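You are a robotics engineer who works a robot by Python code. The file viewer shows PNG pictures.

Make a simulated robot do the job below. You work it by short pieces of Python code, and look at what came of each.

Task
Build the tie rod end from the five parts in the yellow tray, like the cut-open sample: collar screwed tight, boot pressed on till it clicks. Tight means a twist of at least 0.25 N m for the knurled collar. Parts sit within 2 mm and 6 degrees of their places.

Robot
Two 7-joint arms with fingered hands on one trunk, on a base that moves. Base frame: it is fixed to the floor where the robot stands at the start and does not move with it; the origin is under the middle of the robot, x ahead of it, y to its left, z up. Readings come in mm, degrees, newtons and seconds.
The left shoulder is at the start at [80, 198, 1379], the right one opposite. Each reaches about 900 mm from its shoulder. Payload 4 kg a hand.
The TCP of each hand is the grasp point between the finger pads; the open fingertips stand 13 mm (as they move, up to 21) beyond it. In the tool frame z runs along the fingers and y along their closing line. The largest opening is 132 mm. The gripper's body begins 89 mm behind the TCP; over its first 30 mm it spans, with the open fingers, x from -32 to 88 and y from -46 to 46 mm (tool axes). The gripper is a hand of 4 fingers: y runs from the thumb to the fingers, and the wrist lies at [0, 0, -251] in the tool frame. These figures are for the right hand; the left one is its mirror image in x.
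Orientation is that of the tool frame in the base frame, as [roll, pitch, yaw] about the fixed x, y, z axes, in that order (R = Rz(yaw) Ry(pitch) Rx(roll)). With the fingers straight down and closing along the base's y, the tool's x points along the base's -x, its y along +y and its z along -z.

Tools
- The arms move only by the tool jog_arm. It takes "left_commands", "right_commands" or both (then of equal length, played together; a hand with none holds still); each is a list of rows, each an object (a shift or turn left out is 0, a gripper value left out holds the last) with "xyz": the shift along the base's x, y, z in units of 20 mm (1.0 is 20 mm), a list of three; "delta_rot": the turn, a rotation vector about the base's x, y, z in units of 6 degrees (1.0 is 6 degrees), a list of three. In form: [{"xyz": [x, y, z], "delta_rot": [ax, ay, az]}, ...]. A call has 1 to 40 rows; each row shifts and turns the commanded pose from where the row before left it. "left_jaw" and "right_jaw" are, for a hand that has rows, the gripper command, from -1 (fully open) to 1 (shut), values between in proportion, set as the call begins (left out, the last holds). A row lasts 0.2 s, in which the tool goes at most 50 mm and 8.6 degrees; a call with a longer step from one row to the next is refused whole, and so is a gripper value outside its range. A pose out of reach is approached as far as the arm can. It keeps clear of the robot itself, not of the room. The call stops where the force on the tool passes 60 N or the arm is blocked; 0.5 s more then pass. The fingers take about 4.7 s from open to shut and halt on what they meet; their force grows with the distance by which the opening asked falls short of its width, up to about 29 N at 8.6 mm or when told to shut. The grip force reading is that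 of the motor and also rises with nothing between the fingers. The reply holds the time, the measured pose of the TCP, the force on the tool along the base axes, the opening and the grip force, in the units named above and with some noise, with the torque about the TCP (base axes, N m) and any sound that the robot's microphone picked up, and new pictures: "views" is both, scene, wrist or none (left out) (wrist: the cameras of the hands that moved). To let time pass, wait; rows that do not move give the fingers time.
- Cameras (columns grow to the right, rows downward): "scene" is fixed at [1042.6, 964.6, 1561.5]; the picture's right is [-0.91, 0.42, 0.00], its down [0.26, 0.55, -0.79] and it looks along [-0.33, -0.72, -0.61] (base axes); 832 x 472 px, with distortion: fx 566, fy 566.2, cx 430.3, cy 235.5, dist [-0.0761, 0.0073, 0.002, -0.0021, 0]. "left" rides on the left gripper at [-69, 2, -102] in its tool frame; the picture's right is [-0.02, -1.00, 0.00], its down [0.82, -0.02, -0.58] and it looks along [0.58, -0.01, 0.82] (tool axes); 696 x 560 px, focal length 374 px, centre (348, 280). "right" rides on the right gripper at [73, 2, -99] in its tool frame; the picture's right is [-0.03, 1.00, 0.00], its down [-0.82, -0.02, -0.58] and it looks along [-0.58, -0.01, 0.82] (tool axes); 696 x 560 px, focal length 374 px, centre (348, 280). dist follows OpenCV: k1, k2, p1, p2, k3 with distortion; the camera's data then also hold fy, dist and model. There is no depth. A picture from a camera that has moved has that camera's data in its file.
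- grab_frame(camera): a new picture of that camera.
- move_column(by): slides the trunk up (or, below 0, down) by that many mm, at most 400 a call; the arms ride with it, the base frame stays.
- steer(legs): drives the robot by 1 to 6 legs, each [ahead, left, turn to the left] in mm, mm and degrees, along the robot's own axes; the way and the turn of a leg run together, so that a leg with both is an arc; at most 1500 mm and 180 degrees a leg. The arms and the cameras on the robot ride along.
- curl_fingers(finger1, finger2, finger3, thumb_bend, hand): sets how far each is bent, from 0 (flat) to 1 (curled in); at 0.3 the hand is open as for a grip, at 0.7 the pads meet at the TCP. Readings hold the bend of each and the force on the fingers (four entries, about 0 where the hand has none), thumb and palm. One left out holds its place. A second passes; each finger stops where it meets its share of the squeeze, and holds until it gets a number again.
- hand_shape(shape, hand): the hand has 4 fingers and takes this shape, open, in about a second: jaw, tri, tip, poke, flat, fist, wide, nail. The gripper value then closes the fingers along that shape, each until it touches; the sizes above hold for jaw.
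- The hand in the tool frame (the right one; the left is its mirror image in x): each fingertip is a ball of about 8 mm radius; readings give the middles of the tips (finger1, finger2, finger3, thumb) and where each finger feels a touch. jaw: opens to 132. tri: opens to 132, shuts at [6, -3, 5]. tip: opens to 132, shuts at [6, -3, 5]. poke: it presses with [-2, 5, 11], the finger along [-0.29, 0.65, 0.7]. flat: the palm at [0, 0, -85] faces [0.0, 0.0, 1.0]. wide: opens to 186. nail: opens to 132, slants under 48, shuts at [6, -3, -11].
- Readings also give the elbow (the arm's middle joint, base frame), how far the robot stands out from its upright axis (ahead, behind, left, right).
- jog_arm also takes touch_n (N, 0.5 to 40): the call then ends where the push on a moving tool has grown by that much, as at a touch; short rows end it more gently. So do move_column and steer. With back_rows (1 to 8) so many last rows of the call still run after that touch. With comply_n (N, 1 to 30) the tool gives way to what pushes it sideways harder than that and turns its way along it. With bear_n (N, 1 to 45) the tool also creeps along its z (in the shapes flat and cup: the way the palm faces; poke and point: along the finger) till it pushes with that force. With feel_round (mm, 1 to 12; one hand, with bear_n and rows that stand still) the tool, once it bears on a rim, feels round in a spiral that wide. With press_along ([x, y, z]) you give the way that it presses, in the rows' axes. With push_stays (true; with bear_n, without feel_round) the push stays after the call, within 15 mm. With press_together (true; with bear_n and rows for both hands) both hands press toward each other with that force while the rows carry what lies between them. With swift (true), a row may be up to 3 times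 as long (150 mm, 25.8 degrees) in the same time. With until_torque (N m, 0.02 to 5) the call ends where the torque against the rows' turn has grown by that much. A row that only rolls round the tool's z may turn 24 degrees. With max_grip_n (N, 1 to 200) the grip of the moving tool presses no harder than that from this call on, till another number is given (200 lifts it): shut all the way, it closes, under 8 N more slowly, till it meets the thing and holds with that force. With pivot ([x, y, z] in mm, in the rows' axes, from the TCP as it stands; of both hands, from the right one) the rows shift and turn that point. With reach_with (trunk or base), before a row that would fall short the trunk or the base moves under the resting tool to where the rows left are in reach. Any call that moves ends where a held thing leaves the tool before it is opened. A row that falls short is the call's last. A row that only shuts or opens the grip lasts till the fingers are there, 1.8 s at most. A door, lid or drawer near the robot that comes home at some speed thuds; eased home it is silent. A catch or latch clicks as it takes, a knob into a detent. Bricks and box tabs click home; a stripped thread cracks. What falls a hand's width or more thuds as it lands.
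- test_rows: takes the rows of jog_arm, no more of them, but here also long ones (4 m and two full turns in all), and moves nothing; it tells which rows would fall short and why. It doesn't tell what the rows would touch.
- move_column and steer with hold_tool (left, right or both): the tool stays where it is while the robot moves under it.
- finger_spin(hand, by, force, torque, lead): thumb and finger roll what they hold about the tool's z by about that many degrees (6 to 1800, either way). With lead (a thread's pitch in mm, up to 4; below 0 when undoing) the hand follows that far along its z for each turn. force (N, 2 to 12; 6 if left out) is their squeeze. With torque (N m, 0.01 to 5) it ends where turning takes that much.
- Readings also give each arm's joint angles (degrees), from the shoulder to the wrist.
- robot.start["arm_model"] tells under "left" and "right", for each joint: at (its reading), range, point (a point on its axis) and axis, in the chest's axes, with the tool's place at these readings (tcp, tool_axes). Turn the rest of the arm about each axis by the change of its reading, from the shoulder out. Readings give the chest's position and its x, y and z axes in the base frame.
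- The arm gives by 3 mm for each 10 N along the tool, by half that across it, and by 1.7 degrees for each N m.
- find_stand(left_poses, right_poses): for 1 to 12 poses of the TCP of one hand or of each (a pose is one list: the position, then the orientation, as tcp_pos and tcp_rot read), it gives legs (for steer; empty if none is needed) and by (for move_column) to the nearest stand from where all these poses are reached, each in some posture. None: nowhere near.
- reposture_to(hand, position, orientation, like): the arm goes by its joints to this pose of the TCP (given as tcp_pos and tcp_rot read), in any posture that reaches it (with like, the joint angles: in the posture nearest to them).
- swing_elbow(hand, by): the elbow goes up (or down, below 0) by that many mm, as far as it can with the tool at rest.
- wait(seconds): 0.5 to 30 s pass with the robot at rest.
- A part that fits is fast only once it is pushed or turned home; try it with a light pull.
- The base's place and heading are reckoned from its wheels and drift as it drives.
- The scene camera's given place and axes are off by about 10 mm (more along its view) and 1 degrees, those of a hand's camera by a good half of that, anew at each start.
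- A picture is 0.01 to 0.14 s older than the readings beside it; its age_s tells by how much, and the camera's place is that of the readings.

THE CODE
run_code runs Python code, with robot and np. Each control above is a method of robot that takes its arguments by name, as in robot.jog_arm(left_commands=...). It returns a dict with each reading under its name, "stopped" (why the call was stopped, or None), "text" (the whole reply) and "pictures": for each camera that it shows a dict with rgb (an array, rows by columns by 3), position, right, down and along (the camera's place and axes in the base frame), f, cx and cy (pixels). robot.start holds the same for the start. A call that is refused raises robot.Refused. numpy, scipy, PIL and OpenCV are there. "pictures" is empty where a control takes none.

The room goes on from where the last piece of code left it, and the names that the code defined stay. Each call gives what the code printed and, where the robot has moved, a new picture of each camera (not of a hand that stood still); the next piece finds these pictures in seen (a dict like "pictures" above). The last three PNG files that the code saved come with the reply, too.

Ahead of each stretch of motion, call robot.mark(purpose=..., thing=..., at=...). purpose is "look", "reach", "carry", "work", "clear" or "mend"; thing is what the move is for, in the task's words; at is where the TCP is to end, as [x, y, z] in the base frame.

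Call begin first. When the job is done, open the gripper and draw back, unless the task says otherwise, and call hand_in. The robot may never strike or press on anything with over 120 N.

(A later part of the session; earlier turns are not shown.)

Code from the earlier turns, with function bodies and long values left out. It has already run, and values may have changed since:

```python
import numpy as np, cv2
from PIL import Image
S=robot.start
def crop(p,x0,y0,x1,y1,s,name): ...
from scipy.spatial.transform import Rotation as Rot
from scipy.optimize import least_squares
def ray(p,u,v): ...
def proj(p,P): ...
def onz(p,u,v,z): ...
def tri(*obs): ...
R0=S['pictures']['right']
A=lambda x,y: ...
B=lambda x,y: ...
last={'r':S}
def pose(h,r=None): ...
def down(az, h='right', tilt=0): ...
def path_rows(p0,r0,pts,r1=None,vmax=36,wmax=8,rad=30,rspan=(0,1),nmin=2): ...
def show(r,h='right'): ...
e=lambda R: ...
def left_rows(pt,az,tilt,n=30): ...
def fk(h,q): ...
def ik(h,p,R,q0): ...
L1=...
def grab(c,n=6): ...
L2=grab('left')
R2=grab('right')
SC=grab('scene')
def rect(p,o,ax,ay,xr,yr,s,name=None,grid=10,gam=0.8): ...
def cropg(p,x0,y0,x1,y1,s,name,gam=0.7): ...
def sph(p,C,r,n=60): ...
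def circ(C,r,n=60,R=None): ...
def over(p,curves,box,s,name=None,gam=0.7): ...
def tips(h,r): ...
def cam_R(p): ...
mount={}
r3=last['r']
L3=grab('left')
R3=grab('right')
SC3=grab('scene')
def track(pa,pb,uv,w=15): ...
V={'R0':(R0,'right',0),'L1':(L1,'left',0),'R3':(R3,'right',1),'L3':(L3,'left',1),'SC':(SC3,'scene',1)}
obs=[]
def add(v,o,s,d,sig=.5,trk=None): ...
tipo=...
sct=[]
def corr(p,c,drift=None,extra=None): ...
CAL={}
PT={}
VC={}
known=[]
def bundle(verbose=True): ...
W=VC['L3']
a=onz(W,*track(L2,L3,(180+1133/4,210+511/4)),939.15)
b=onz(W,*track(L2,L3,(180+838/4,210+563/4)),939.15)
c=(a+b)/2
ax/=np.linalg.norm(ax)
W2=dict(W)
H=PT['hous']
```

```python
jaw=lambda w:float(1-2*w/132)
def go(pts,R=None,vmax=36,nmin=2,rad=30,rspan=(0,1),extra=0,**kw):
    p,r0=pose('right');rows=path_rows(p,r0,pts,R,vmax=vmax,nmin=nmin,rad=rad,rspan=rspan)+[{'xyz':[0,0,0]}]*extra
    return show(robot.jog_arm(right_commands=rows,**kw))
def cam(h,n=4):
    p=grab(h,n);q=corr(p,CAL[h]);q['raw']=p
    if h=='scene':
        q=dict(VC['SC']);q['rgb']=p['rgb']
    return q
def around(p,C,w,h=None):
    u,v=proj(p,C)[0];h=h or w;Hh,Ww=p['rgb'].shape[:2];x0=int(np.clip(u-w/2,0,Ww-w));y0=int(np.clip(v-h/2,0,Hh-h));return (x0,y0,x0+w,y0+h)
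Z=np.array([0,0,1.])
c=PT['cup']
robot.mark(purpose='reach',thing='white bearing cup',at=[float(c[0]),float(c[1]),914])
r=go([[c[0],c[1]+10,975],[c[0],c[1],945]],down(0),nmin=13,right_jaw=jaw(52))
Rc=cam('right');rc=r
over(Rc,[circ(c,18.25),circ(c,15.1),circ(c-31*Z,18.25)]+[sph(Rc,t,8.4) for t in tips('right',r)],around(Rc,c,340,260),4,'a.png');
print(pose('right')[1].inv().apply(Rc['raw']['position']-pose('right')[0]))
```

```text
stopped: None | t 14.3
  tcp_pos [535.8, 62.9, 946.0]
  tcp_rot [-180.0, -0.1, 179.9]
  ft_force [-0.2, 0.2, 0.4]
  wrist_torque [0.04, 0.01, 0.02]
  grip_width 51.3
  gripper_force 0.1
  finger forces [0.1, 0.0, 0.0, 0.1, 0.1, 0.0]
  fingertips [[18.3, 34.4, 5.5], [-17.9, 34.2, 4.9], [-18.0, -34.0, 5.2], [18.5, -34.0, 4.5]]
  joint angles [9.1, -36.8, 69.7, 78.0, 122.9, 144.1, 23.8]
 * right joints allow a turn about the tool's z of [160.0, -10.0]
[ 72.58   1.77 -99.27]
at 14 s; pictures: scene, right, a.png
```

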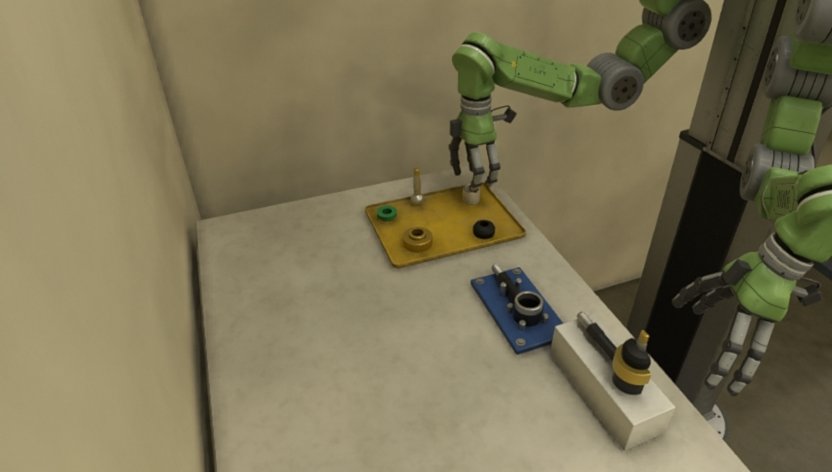

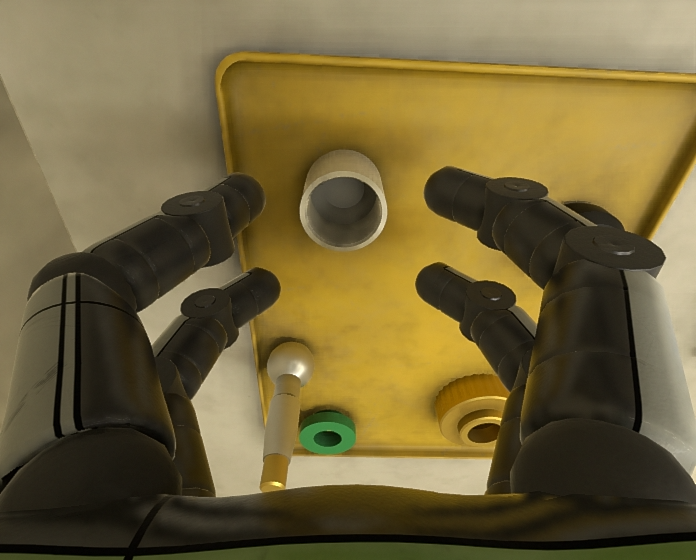

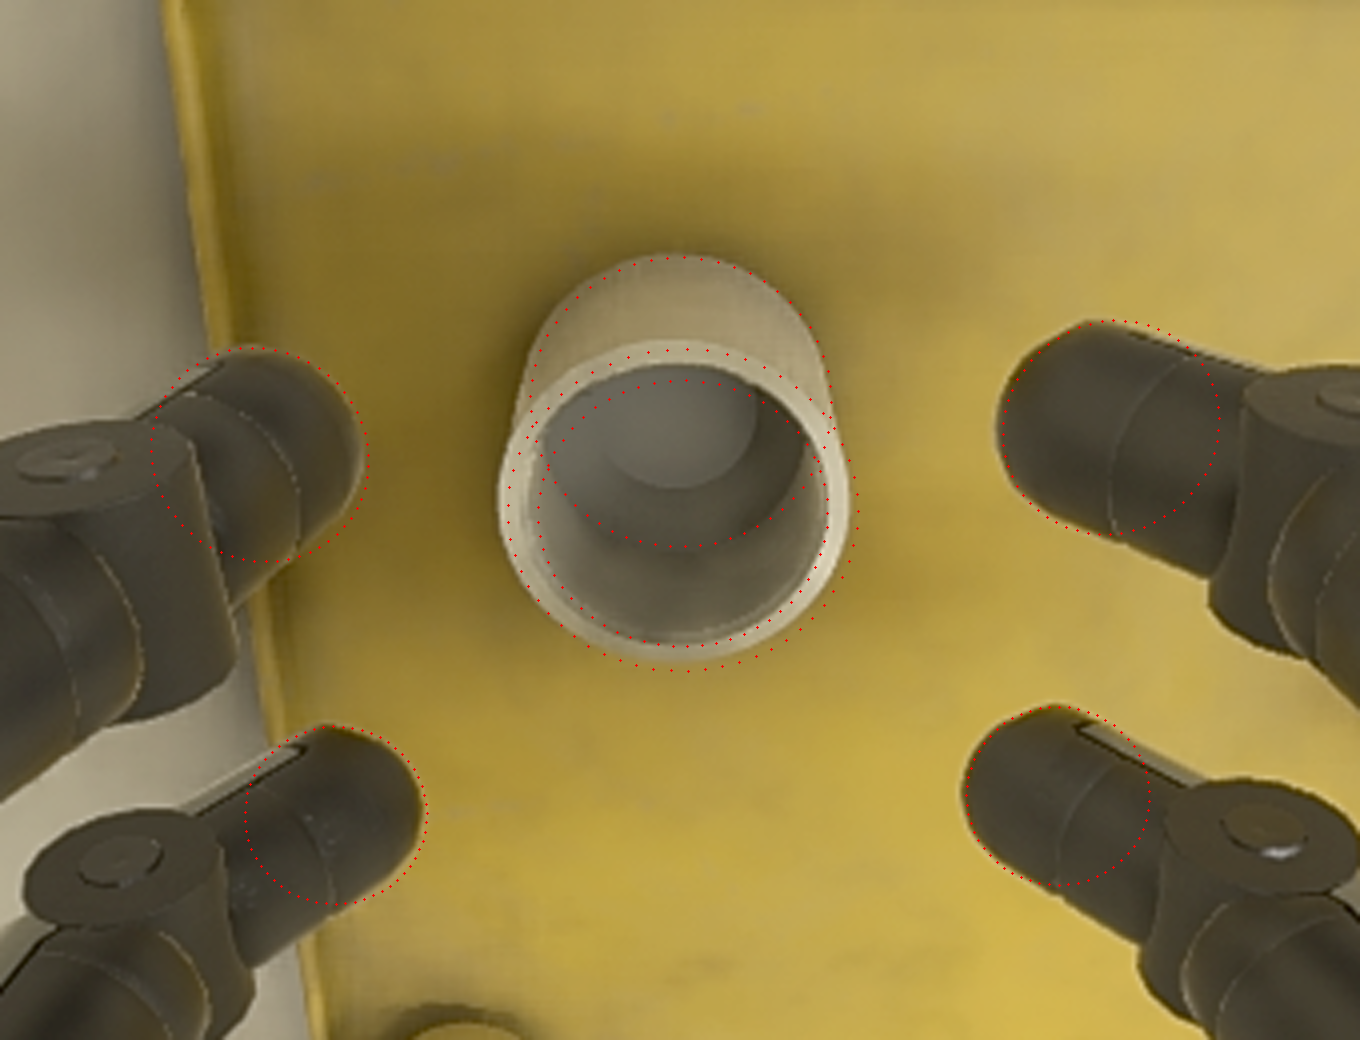

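```python
over(Rc,[sph(Rc,PT['ball'],14.75),circ(PT['stud'],6,20),circ(PT['green'],21.5),circ(PT['green'],10.2,30),circ(PT['collar'],11.75,30)],(250,330,520,500),5,'a.png');
print((proj(Rc,np.array([PT[k] for k in('ball','stud','green','collar')]))-[250,330])*5, around(Rc,c,340,260))
```

```text
[[ 213.22  182.49]
 [ 126.65  790.91]
 [ 397.62  541.79]
 [1180.36  517.67]] (175, 86, 515, 346)
at 14 s; pictures: a.png
```

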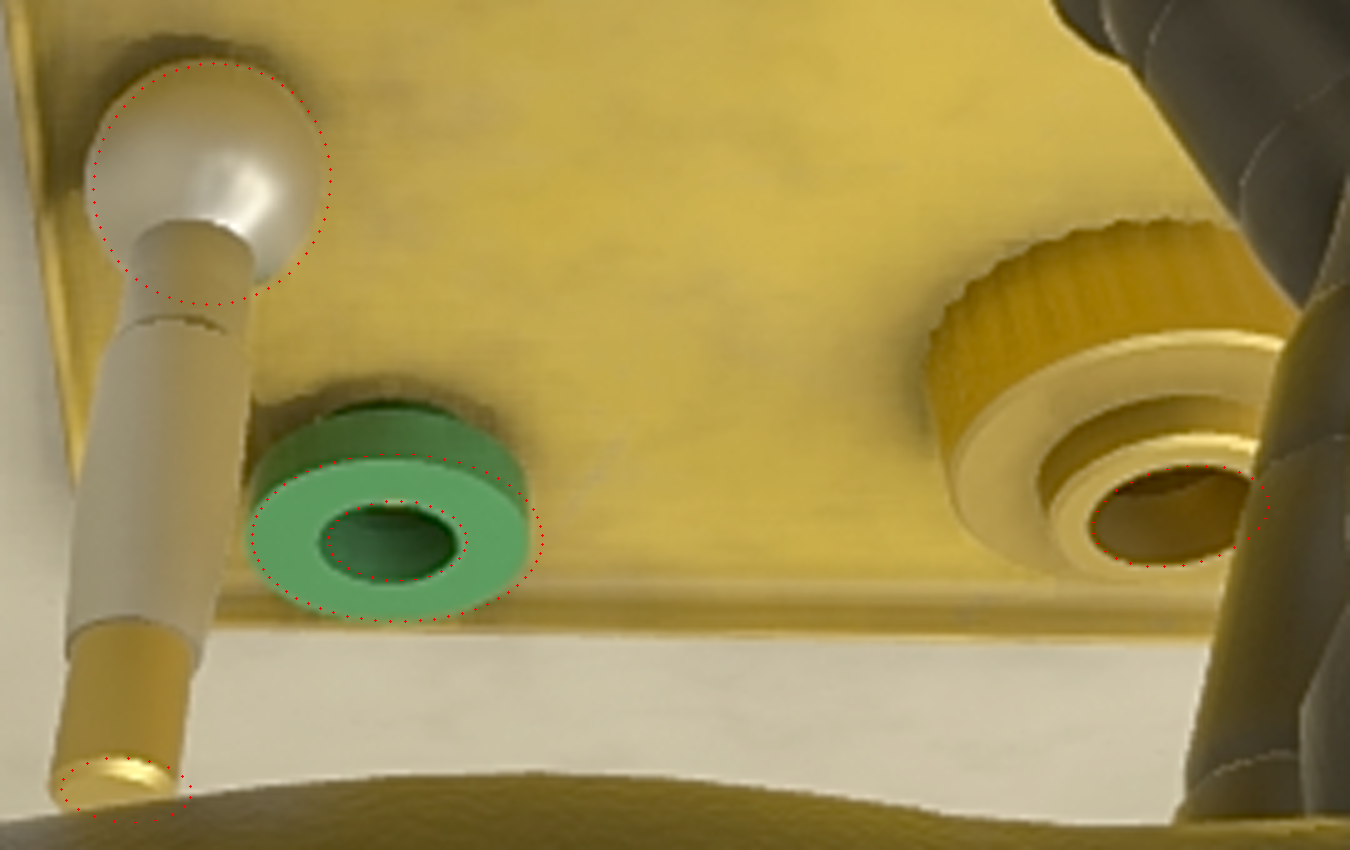

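```python
from scipy.ndimage import map_coordinates,gaussian_filter
def edges(p,C,r,w=1.5,arc=(0,360),n=90,R=None,sign=0):
    im=gaussian_filter(p['rgb'].astype(float),(.6,.6,0));out=[]
    for t in np.radians(np.linspace(*arc,n,endpoint=False)):
        rs=np.linspace(r-w,r+w,41);P=np.stack([rs*np.cos(t),rs*np.sin(t),0*rs],1);P=C+(P if R is None else R.apply(P));uv=proj(p,P)
        v=np.stack([map_coordinates(im[...,k],[uv[:,1]-.5,uv[:,0]-.5],order=1) for k in range(3)],1)
        d=np.gradient(gaussian_filter(v,(2,0)),axis=0);g=np.linalg.norm(d,axis=1) if sign==0 else sign*d.sum(1);i=g.argmax()
        if 1<i<39:out.append(uv[i])
    return np.array(out)
def fitc(p,C,r,w=1.5,arc=(0,360),sign=0,it=3):
    C=np.array(C,float)
    for k in range(it):
        E=edges(p,C,r,w if k==0 else min(w,1.),arc,sign=sign);P=np.array([onz(p,u,v,C[2])[:2] for u,v in E])
        s=least_squares(lambda x:np.linalg.norm(P-x[:2],axis=1)-x[2],[C[0],C[1],r],loss='cauchy',f_scale=.15);C[:2]=s.x[:2];r=s.x[2]
    return C,round(r,2),round(float(np.median(abs(s.fun))),2),len(P)
V['Rc']=(Rc['raw'],'right',1)
f1=fitc(Rc,c+[-1,-1,0],18.25);f2=fitc(Rc,PT['green']+[0,-1.3,0],10.2,sign=1);print(f1,f2)
obs.append(('Rc','cup',proj(Rc,f1[0])[0],.3));obs.append(('Rc','green',proj(Rc,f2[0])[0],.3))
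add('Rc',(250,330),5,{'ball':(206,178),'stud':(115,791),'collar':(1177,518)})
bundle()
def recal(q,h='right'):
    z=corr(q['raw'],CAL[h]);z['raw']=q['raw'];return z
Rc=recal(Rc);print(fitc(Rc,PT['cup'],18.25))
```

```text
(array([536.83,  61.53, 912.08]), np.float64(18.17), 0.05, 90) (array([725.57,  43.29, 895.5 ]), np.float64(10.31), 0.11, 90)
cost 27.118808024701114 drift [ 1.69  0.85 -0.06] tipr 8.425484493546298
scene [-10.3   -5.03   8.56   0.36   0.12  -0.04  -0.15]
right [-0.96 11.67 -3.88  0.37  0.51  0.39 -0.23]
left [-6.6  -6.6  -4.07  0.68 -0.22  0.13 -0.37]
b1 [578.4  314.67 892.24] [0.67 0.57 0.72]
b2 [652.02 309.39 892.2 ] [0.85 0.67 0.73]
ball [648.09  24.97 893.01] [0.84 0.69 0.99]
boot [570.01 177.16 904.83] [0.68 0.64 0.78]
collar [703.77 152.34 907.91] [0.84 0.72 0.95]
cup [537.06  61.77 911.91] [0.59 0.55 0.75]
green [724.65  43.52 895.58] [1.05 0.8  1.09]
hous [624.13 418.32 926.41] [0.85 0.97 1.  ]
k1 [634.02 680.98 939.14] [1.   0.64 0.77]
k2 [565.11 683.81 939.11] [0.8  0.55 0.74]
k3 [626.09 492.99 939.25] [0.97 0.98 0.86]
k4 [557.55 496.43 939.  ] [0.94 0.95 0.81]
k5 [565.05 683.46 881.55] [0.89 0.62 1.02]
k6 [557.65 496.45 881.63] [1.   1.01 1.04]
p1 [604.8  358.1  915.12] [0.69 0.61 0.69]
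p2 [633.9  355.92 915.06] [0.77 0.64 0.7 ]
p3 [603.96 442.47 906.3 ] [0.82 0.92 0.99]
stud [648.12  25.03 967.83] [0.84 0.66 0.77]
(array([536.85,  61.53, 911.91]), np.float64(18.19), 0.06, 90)
at 14 s; pictures: none, as the robot has not moved
```

```python
robot.mark(purpose='reach',thing='white bearing cup',at=[536.9,61.6,910])
r=go([[536.9,61.6,910]],down(0),vmax=14,right_jaw=jaw(34))
Rd=cam('right');print(fitc(Rd,PT['cup'],18.2,arc=(-60,60)),fitc(Rd,PT['cup'],18.2))
```

```text
stopped: None | t 15.6
  tcp_pos [535.8, 62.5, 910.0]
  tcp_rot [-180.0, -0.1, 179.9]
  ft_force [-1.2, 0.3, -0.3]
  wrist_torque [0.01, 0.02, -0.03]
  grip_width 32.7
  gripper_force 0.1
  finger forces [0.0, 0.0, 0.0, 0.0, 0.0, 0.0]
  fingertips [[17.8, 23.0, 4.4], [-17.7, 22.6, 4.7], [-18.3, -23.4, 5.7], [18.5, -23.5, 4.5]]
  joint angles [9.1, -33.4, 60.9, 79.6, 128.5, 136.5, 29.4]
 * right joints allow a turn about the tool's z of [160.0, -40.0]
(array([535.05,  61.15, 911.91]), np.float64(18.67), 0.05, 90) (array([536.65,  61.61, 911.91]), np.float64(17.27), 0.27, 90)
at 16 s; pictures: scene, right
```

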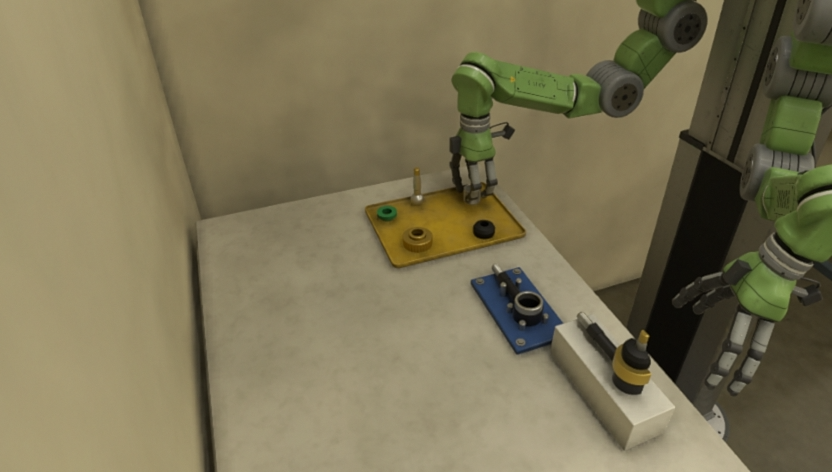

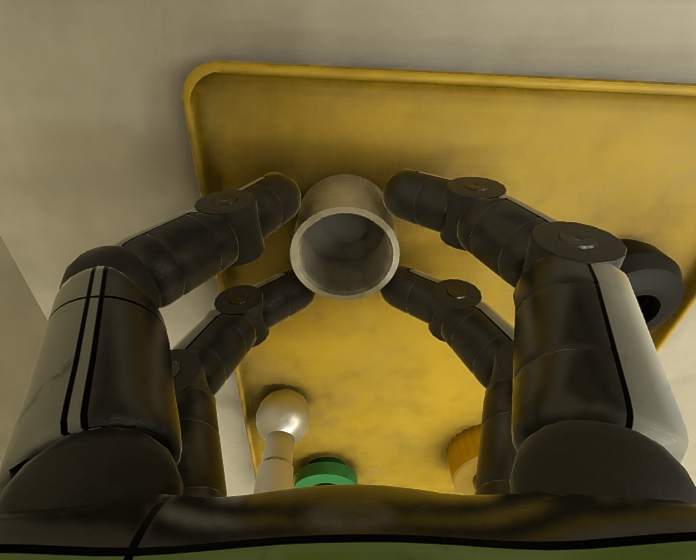

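```python
f=fitc(Rd,PT['cup']+[-1,0,0],18.4,w=.9);print(f)
over(Rd,[circ(f[0],f[1]),sph(Rd,PT['ball'],14.75)],(240,160,440,460),4,'a.png')
robot.mark(purpose='reach',thing='white bearing cup',at=[536.3,61.6,910])
r=show(robot.jog_arm(right_commands=[{'xyz':[.5/20,-.9/20,0]}]+[{'xyz':[0,0,0]}]*4,right_jaw=1,max_grip_n=10))
Re=cam('right');f=fitc(Re,np.r_[pose('right')[0][:2],912],18.4,w=.9);print(f)
over(Re,[circ(f[0],f[1])]+[sph(Re,t,8.4) for t in tips('right',r)],(230,150,460,340),5,'b.png');
```

```text
(array([535.48,  61.11, 911.91]), np.float64(18.36), 0.05, 90)
stopped: None | t 17.0
  tcp_pos [536.4, 61.6, 909.7]
  tcp_rot [-180.0, -0.1, 179.9]
  ft_force [0.6, -0.1, -0.5]
  wrist_torque [0.01, -0.03, 0.01]
  grip_width 14.5
  gripper_force 9.8
  finger forces [10.3, 8.1, 10.4, 0.0, 7.2, 0.1]
  fingertips [[17.6, 13.4, 4.7], [-17.8, 13.5, 4.2], [-18.1, -13.6, 5.0], [19.0, -12.6, 3.7]]
  joint angles [9.4, -33.2, 60.8, 79.4, 128.6, 136.5, 29.2]
 * left_mean force [-0.05, -0.06, 0.18]
 * right_mean force [0.21, -0.25, 0.2]
 * right_touch [[15.3, 10.8, 4.5], [-15.6, 10.2, 3.9], [-14.2, -9.8, 5.1], [14.6, -9.4, 3.6]]
 * right joints allow a turn about the tool's z of [160.0, -50.0]
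(array([536.8 ,  60.66, 912.  ]), np.float64(17.43), 0.2, 90)
at 17 s; pictures: scene, right, a.png, b.png
```

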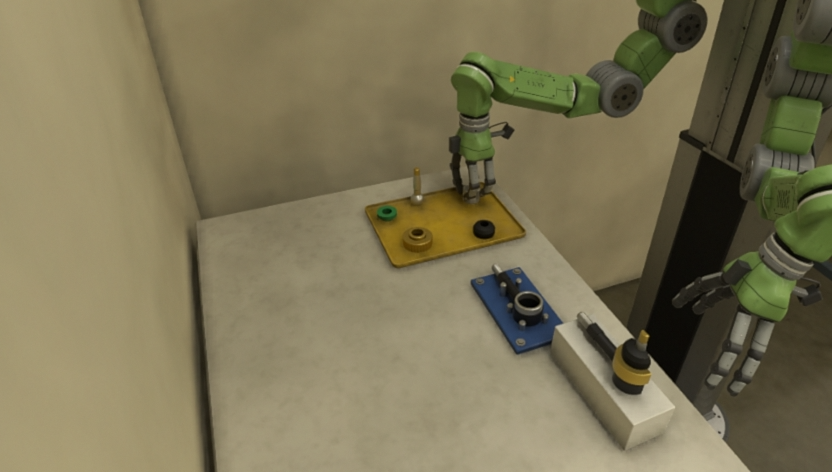

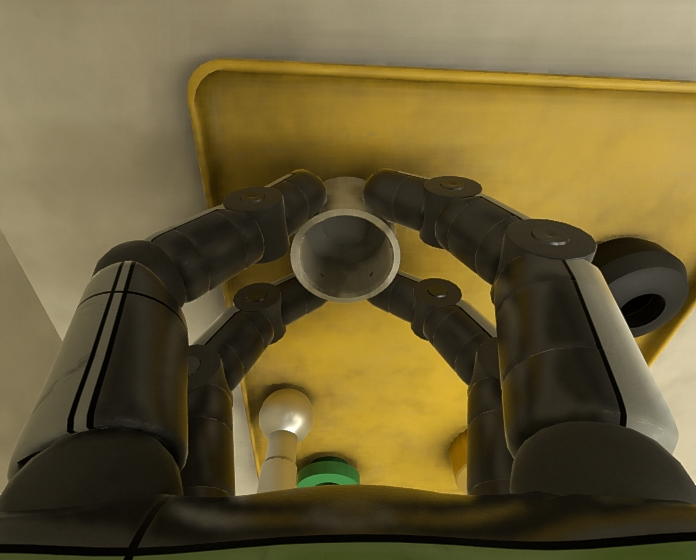

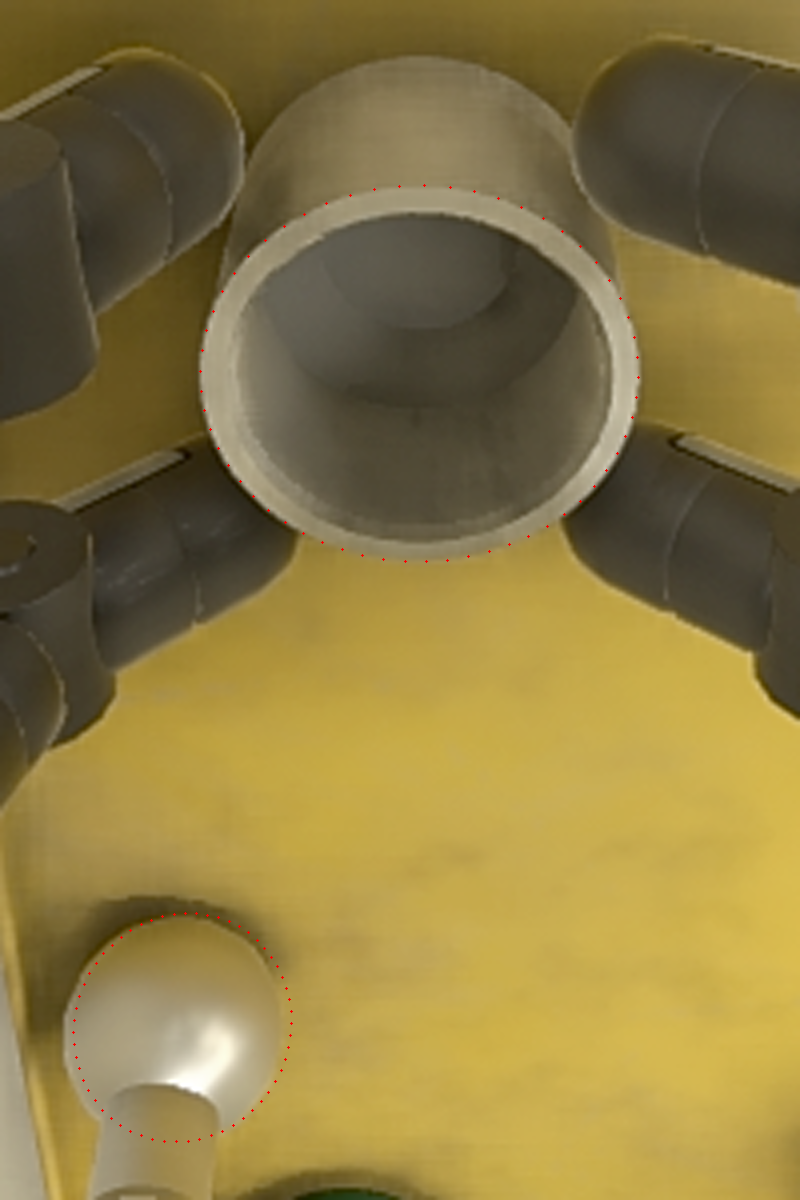

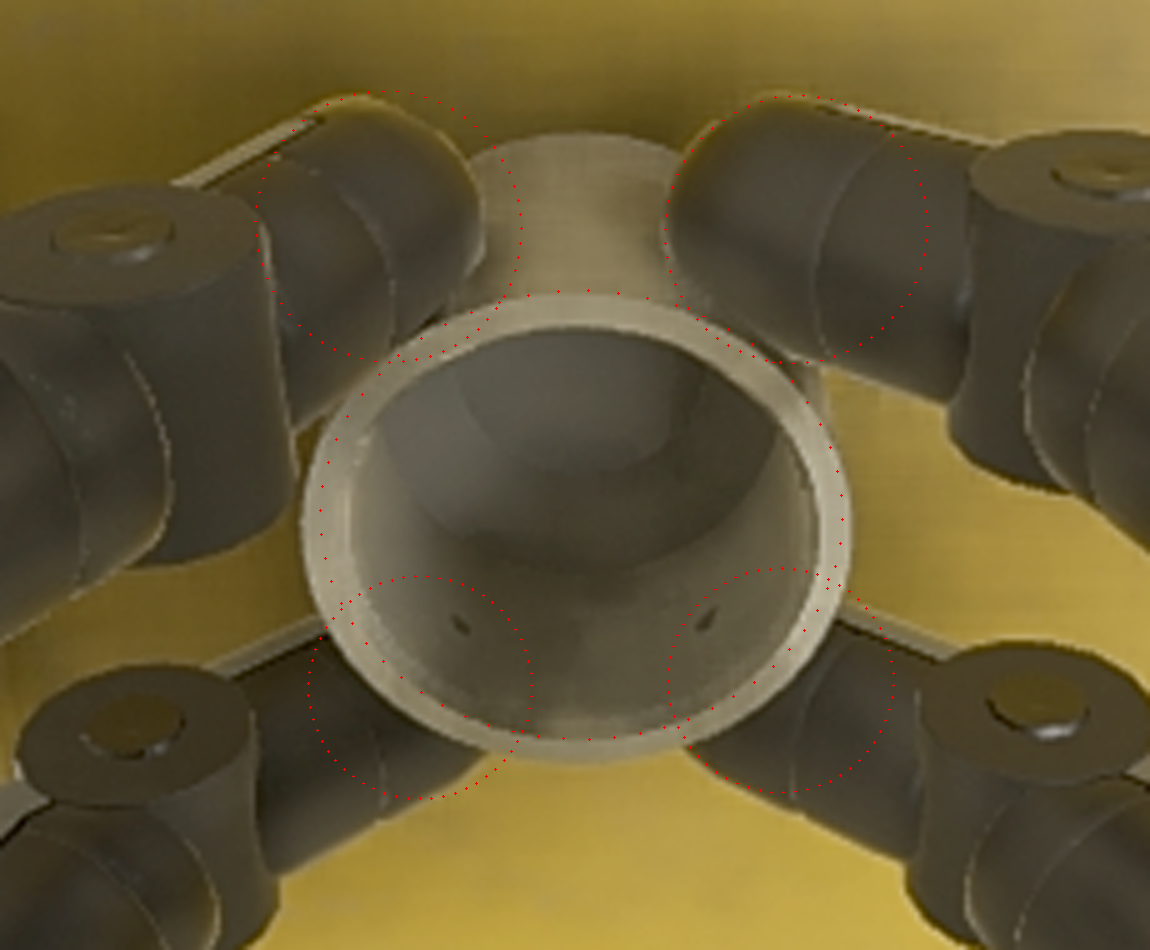

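```python
H=PT['hous'].copy()
robot.mark(purpose='carry',thing='white bearing cup',at=[float(H[0]),float(H[1]),940])
p,_=pose('right')
r=go([[p[0],p[1],965],[H[0],H[1],992]],down(0),rad=45)
Rf=cam('right');Lf=cam('left');Sf=cam('scene');p,_=pose('right')
f=fitc(Rf,p+[1,-1.5,2.2],18.5,w=.8);print(f,f[0]-p)
cs=[circ(f[0],f[1]),circ(f[0]-31.2*Z,18.2),circ(H,22.5),circ(H,18.5),circ(H-10.5*Z,24.2)]
over(Rf,cs,(220,50,480,320),4,'a.png')
Image.fromarray(np.hstack([over(Lf,cs,around(Lf,H+25*Z,90,130),7),over(Sf,cs,around(Sf,H+25*Z,63,91),10)])).save('b.png')
```

```text
stopped: None | t 21.1
  tcp_pos [626.7, 417.8, 992.4]
  tcp_rot [-179.9, 0.4, -179.5]
  ft_force [0.2, 0.1, -0.3]
  wrist_torque [-0.02, -0.01, -0.04]
  grip_width 13.5
  gripper_force 9.6
  finger forces [11.5, 9.6, 10.9, 0.1, 9.1, 0.1]
  fingertips [[17.6, 13.4, 4.7], [-17.9, 13.8, 4.9], [-17.9, -13.0, 5.1], [19.0, -12.6, 3.7]]
  joint angles [-37.0, 16.9, 40.1, 56.1, 119.3, 148.2, 66.1]
 * right_touch [[14.6, 10.3, 5.0], [-15.0, 9.9, 4.2], [-15.5, -10.3, 4.6], [15.5, -10.1, 4.1]]
 * right joints allow a turn about the tool's z of [120.0, -260.0]
(array([626.76, 417.28, 994.6 ]), np.float64(18.27), 0.06, 90) [ 0.06 -0.52  2.2 ]
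at 21 s; pictures: scene, right, a.png, b.png
```

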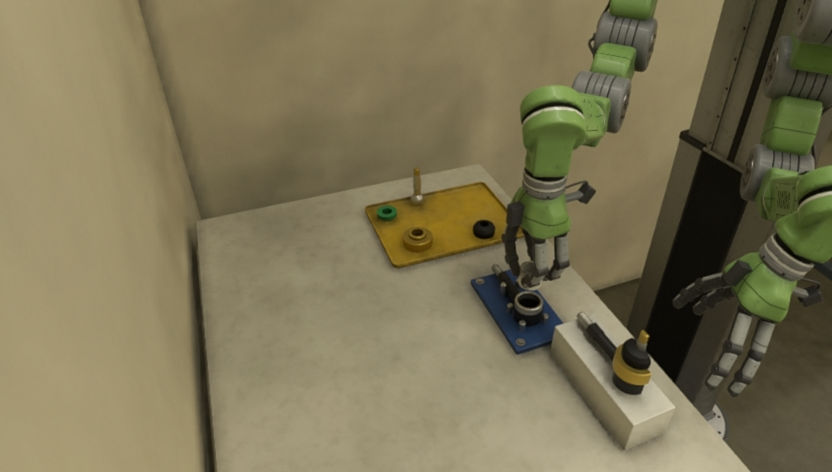

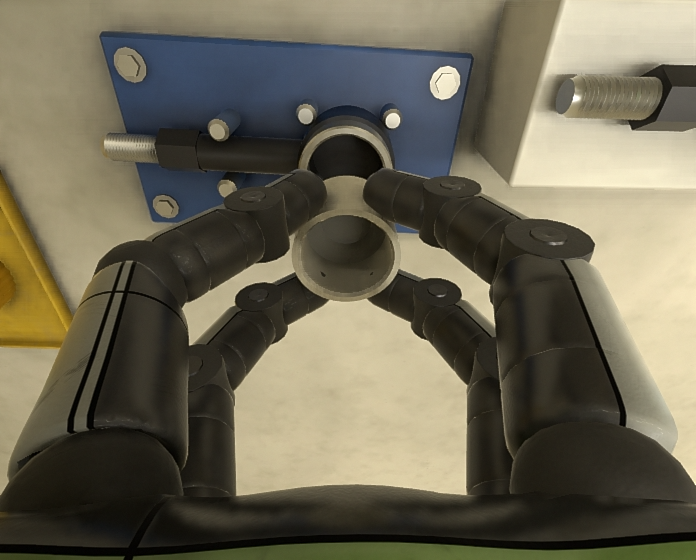

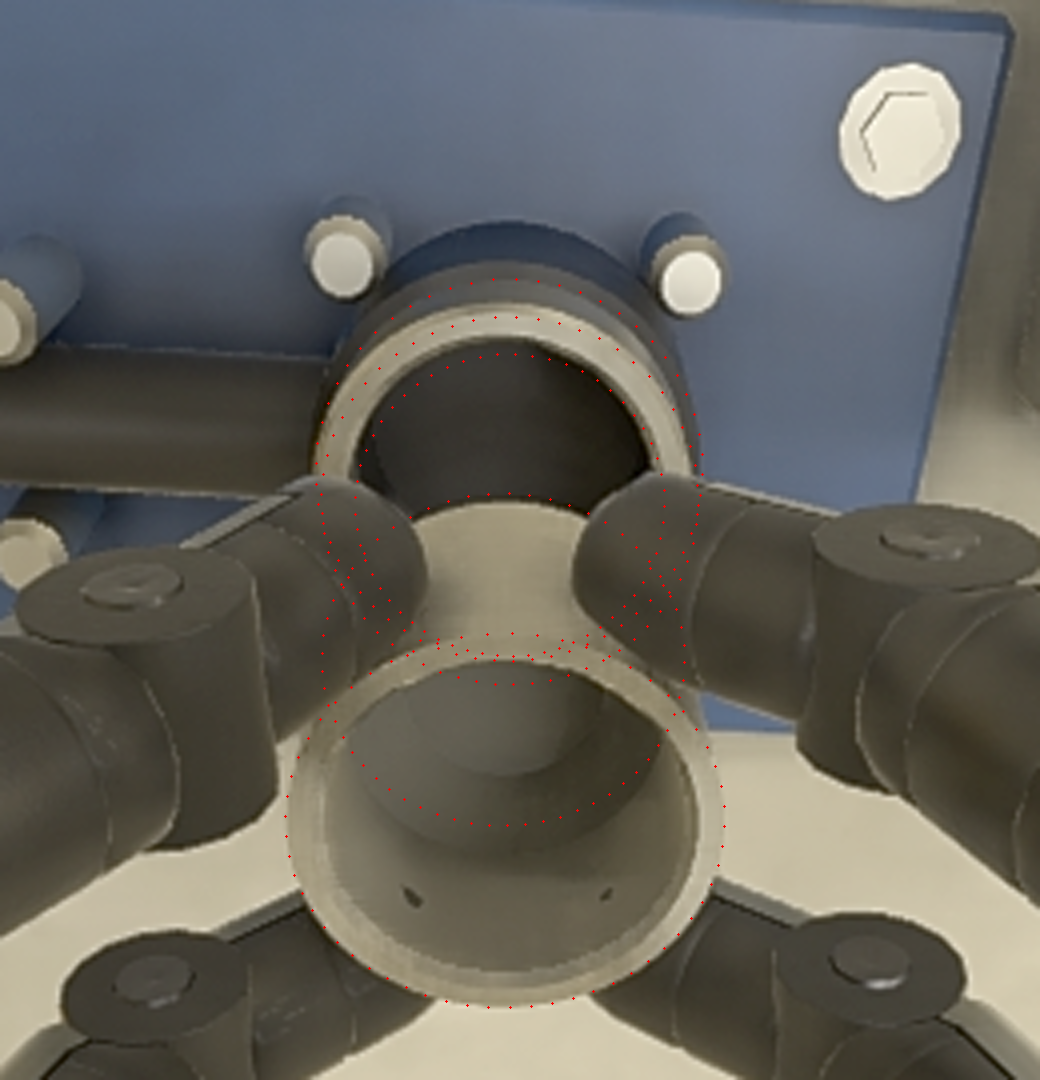

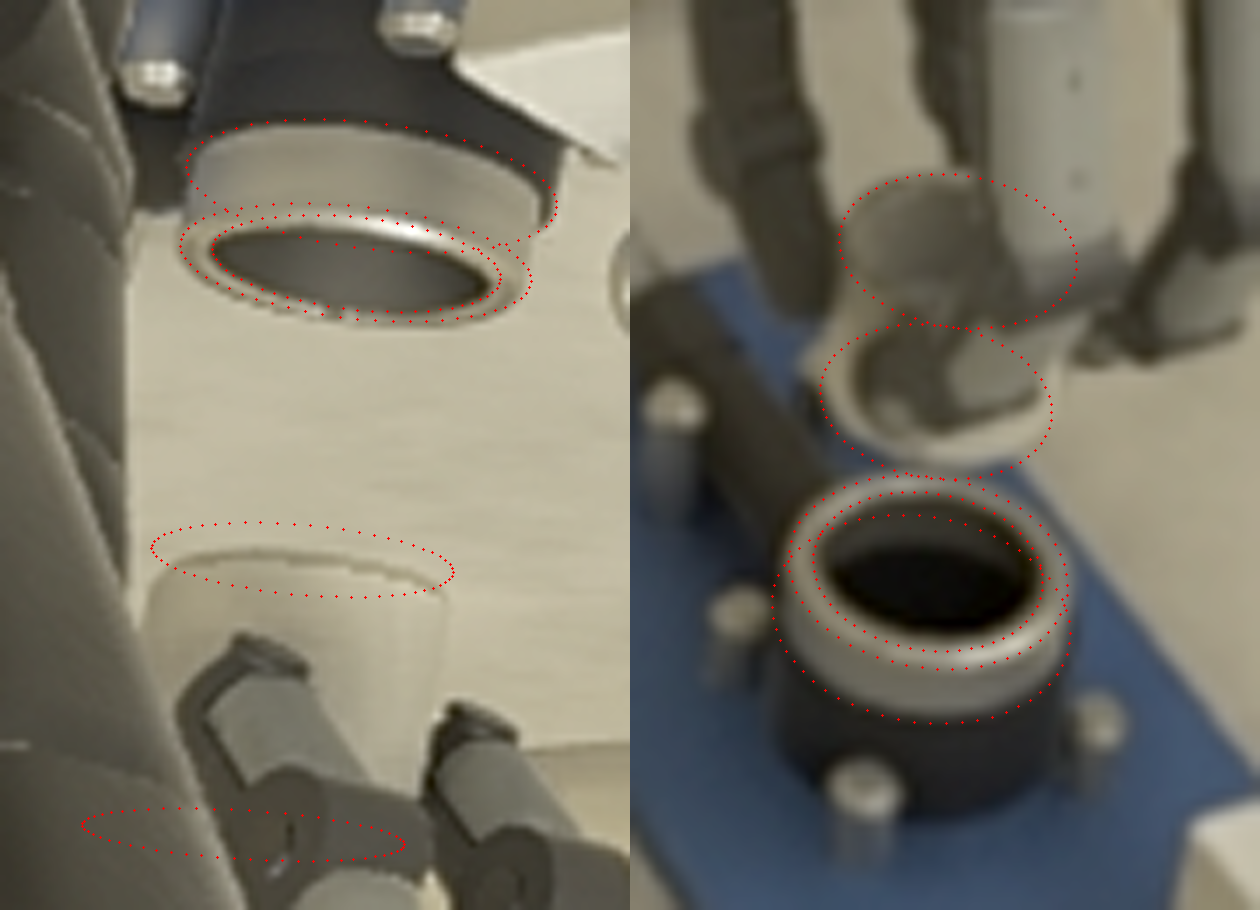

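```python
for z in(926.4,924.4):
    print(fitc(Rf,[622.4,417.6,z],22.4,w=1,arc=(100,260),sign=-1),fitc(Rf,[622.4,417.6,z],18.5,w=1,arc=(100,260),sign=1))
cropg(Rf,95,30,535,230,3,'a.png')
print({k:(proj(Rf,PT[k])[0]-[95,30])*3 for k in('b1','b2','p1','p3','k3')})
```

```text
(array([622.68, 417.28, 926.4 ]), np.float64(22.59), 0.05, 90) (array([622.09, 417.78, 926.4 ]), np.float64(18.49), 0.11, 90)
(array([623.39, 417.27, 924.4 ]), np.float64(22.84), 0.05, 90) (array([622.78, 417.77, 924.4 ]), np.float64(18.69), 0.12, 90)
{'b1': array([107.53, 109.72]), 'b2': array([213.17, 533.56]), 'p1': array([373.72, 310.41]), 'p3': array([901.39, 278.81]), 'k3': array([1252.91,  477.12])}
at 21 s; pictures: a.png
```

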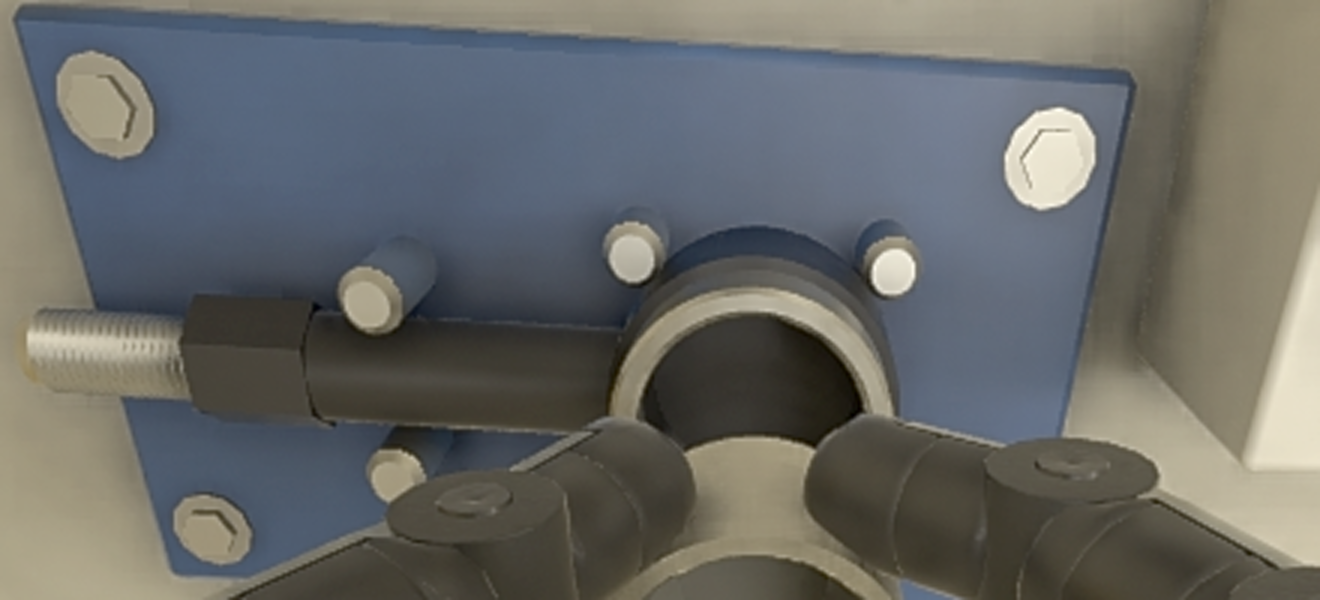

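```python
H=np.array([622.6,417.5,926.4])
r=go([[622.6,418.0,957]],down(0),vmax=14)
def look3(cs_fn,name='b.png',dz=15):
    global Rf,Lf,Sf
    Rf=cam('right');Lf=cam('left');Sf=cam('scene');cs=cs_fn()
    Image.fromarray(np.hstack([over(Lf,cs,around(Lf,H+dz*Z,90,130),7)[::-1,::-1],over(Sf,cs,around(Sf,H+dz*Z,63,91),10)])).save(name)
HB=PT['hous'].copy()
look3(lambda:[circ(HB+k*Z,18.2) for k in(4,12)]);p,_=pose('right')
f=fitc(Rf,p+[0,-.5,2.2],18.4,w=.8);print(f,f[0]-p)
over(Rf,[circ(f[0],f[1]),circ(H,22.5),circ(H,18.5),circ(H-10.5*Z,24.2),circ(PT['p3']+H-HB,4,20)],(220,90,480,320),4,'a.png');
```

```text
stopped: None | t 22.4
  tcp_pos [623.2, 418.9, 957.4]
  tcp_rot [179.9, -0.2, 179.8]
  ft_force [-0.7, 0.1, -0.2]
  wrist_torque [0.02, -0.04, 0.0]
  grip_width 13.6
  gripper_force 10.2
  finger forces [11.2, 10.5, 11.9, 0.0, 11.8, 0.0]
  fingertips [[17.6, 13.4, 4.7], [-17.9, 13.8, 4.9], [-17.9, -13.0, 5.1], [18.4, -13.2, 4.6]]
  joint angles [-37.2, 17.5, 33.3, 59.0, 125.1, 141.4, 72.3]
 * right_touch [[15.2, 10.0, 4.6], [-14.7, 10.1, 5.3], [-15.5, -10.8, 4.4], [15.3, -10.0, 4.5]]
 * right joints allow a turn about the tool's z of [100.0, -260.0]
(array([623.23, 417.24, 959.6 ]), np.float64(18.28), 0.07, 90) [ 0.03 -1.66  2.2 ]
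at 22 s; pictures: scene, right, b.png, a.png
```

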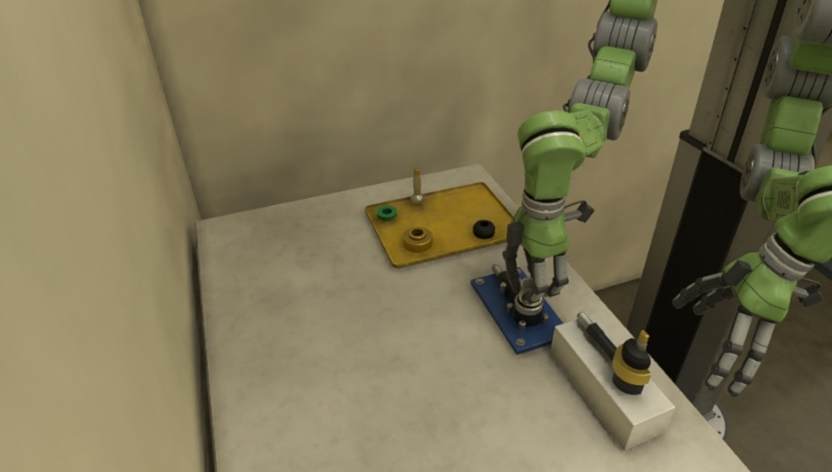

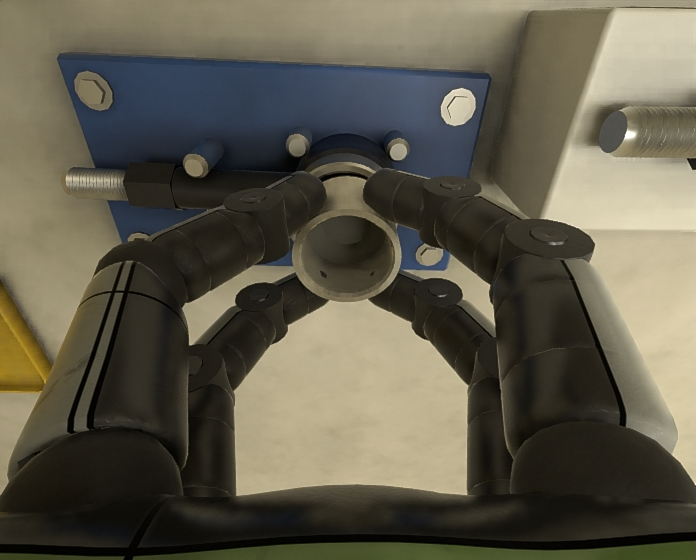

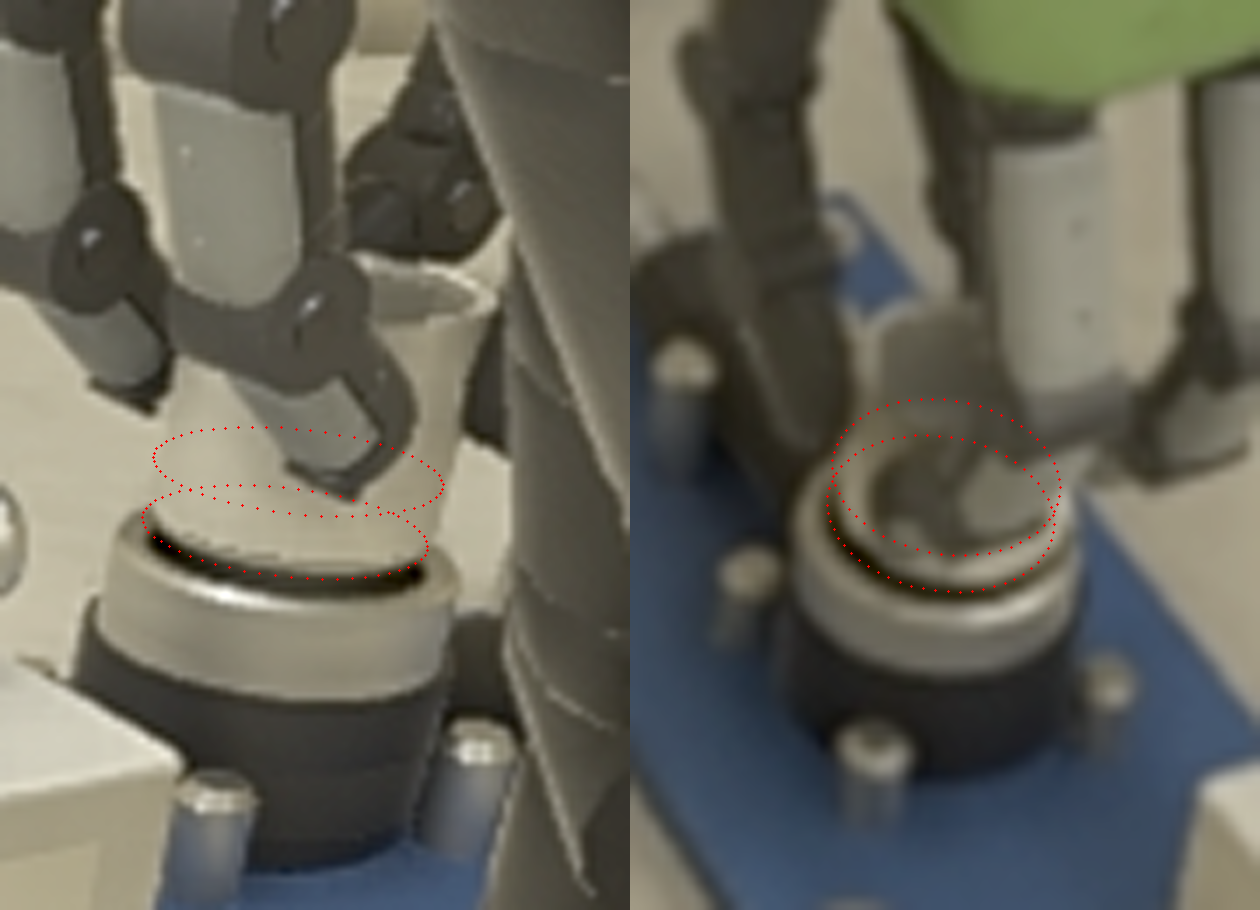

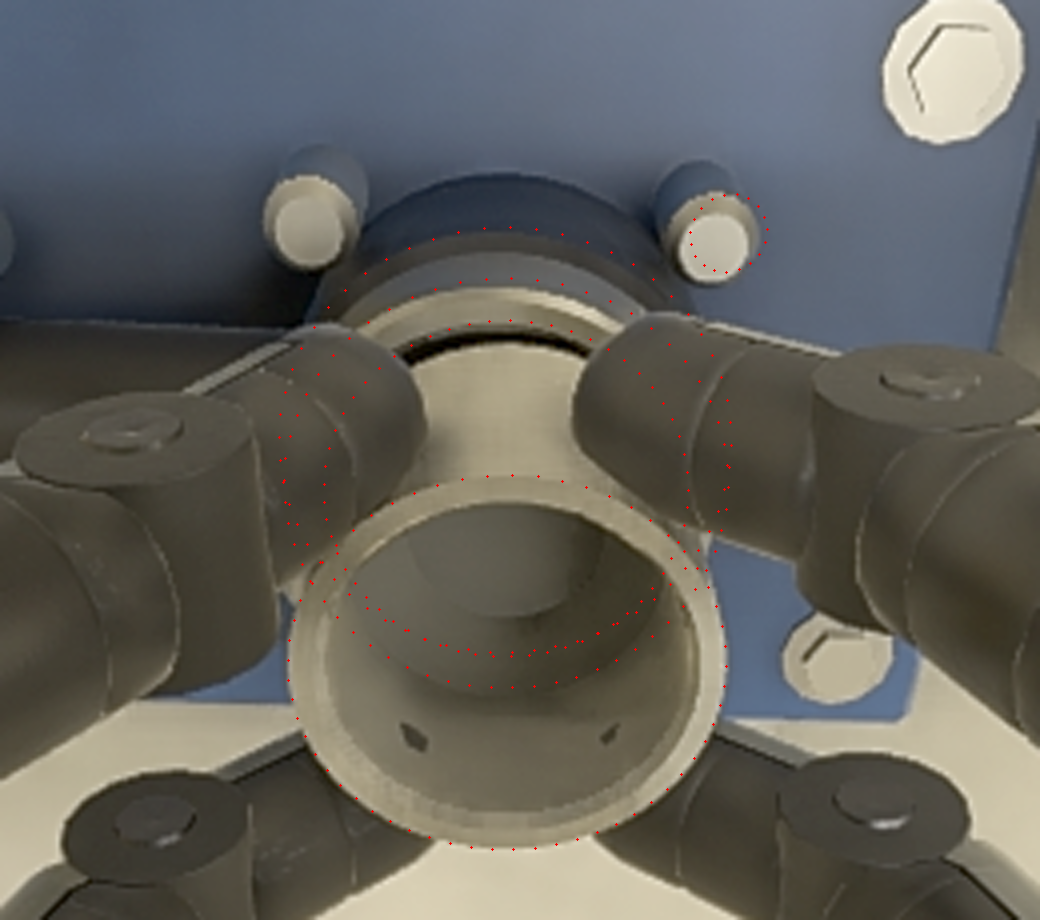

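```python
def rows_mm(L):return [{'xyz':(np.array(d,float)/20).tolist()} for d in L]
robot.mark(purpose='carry',thing='white bearing cup',at=[624,419,939])
r=show(robot.jog_arm(right_commands=rows_mm([[.9,.2,-1],[0,0,-1.5],[0,0,-1.5]]+[[0,0,-2]]*7),touch_n=5))
look3(lambda:[])
```

```text
stopped: stopped in row 10 (right hand): the force on the tool changed by as much as was asked; the commanded pose now lies on the row's line, as far along as the tool got | t 25.2
  tcp_pos [622.9, 418.4, 942.7]
  tcp_rot [179.9, -0.2, 179.9]
  ft_force [-0.6, 0.8, 1.5]
  wrist_torque [0.04, 0.01, 0.03]
  grip_width 13.5
  gripper_force 9.6
  finger forces [13.0, 10.8, 11.8, 0.0, 12.1, 0.0]
  fingertips [[17.6, 13.4, 4.7], [-17.9, 13.8, 4.9], [-18.0, -13.7, 5.7], [18.4, -13.2, 4.6]]
  joint angles [-37.1, 17.9, 30.4, 59.7, 127.7, 137.9, 74.8]
 * right_touch [[14.7, 9.8, 5.4], [-14.7, 10.0, 5.1], [-14.7, -10.4, 5.3], [14.9, -9.5, 4.5]]
 * right joints allow a turn about the tool's z of [100.0, -260.0]
 * stopped in row 10 (right hand) the force on the tool changed by as much as was asked; the commanded pose now lies on the row's line, as far along as the tool got
at 25 s; pictures: scene, right, b.png
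```

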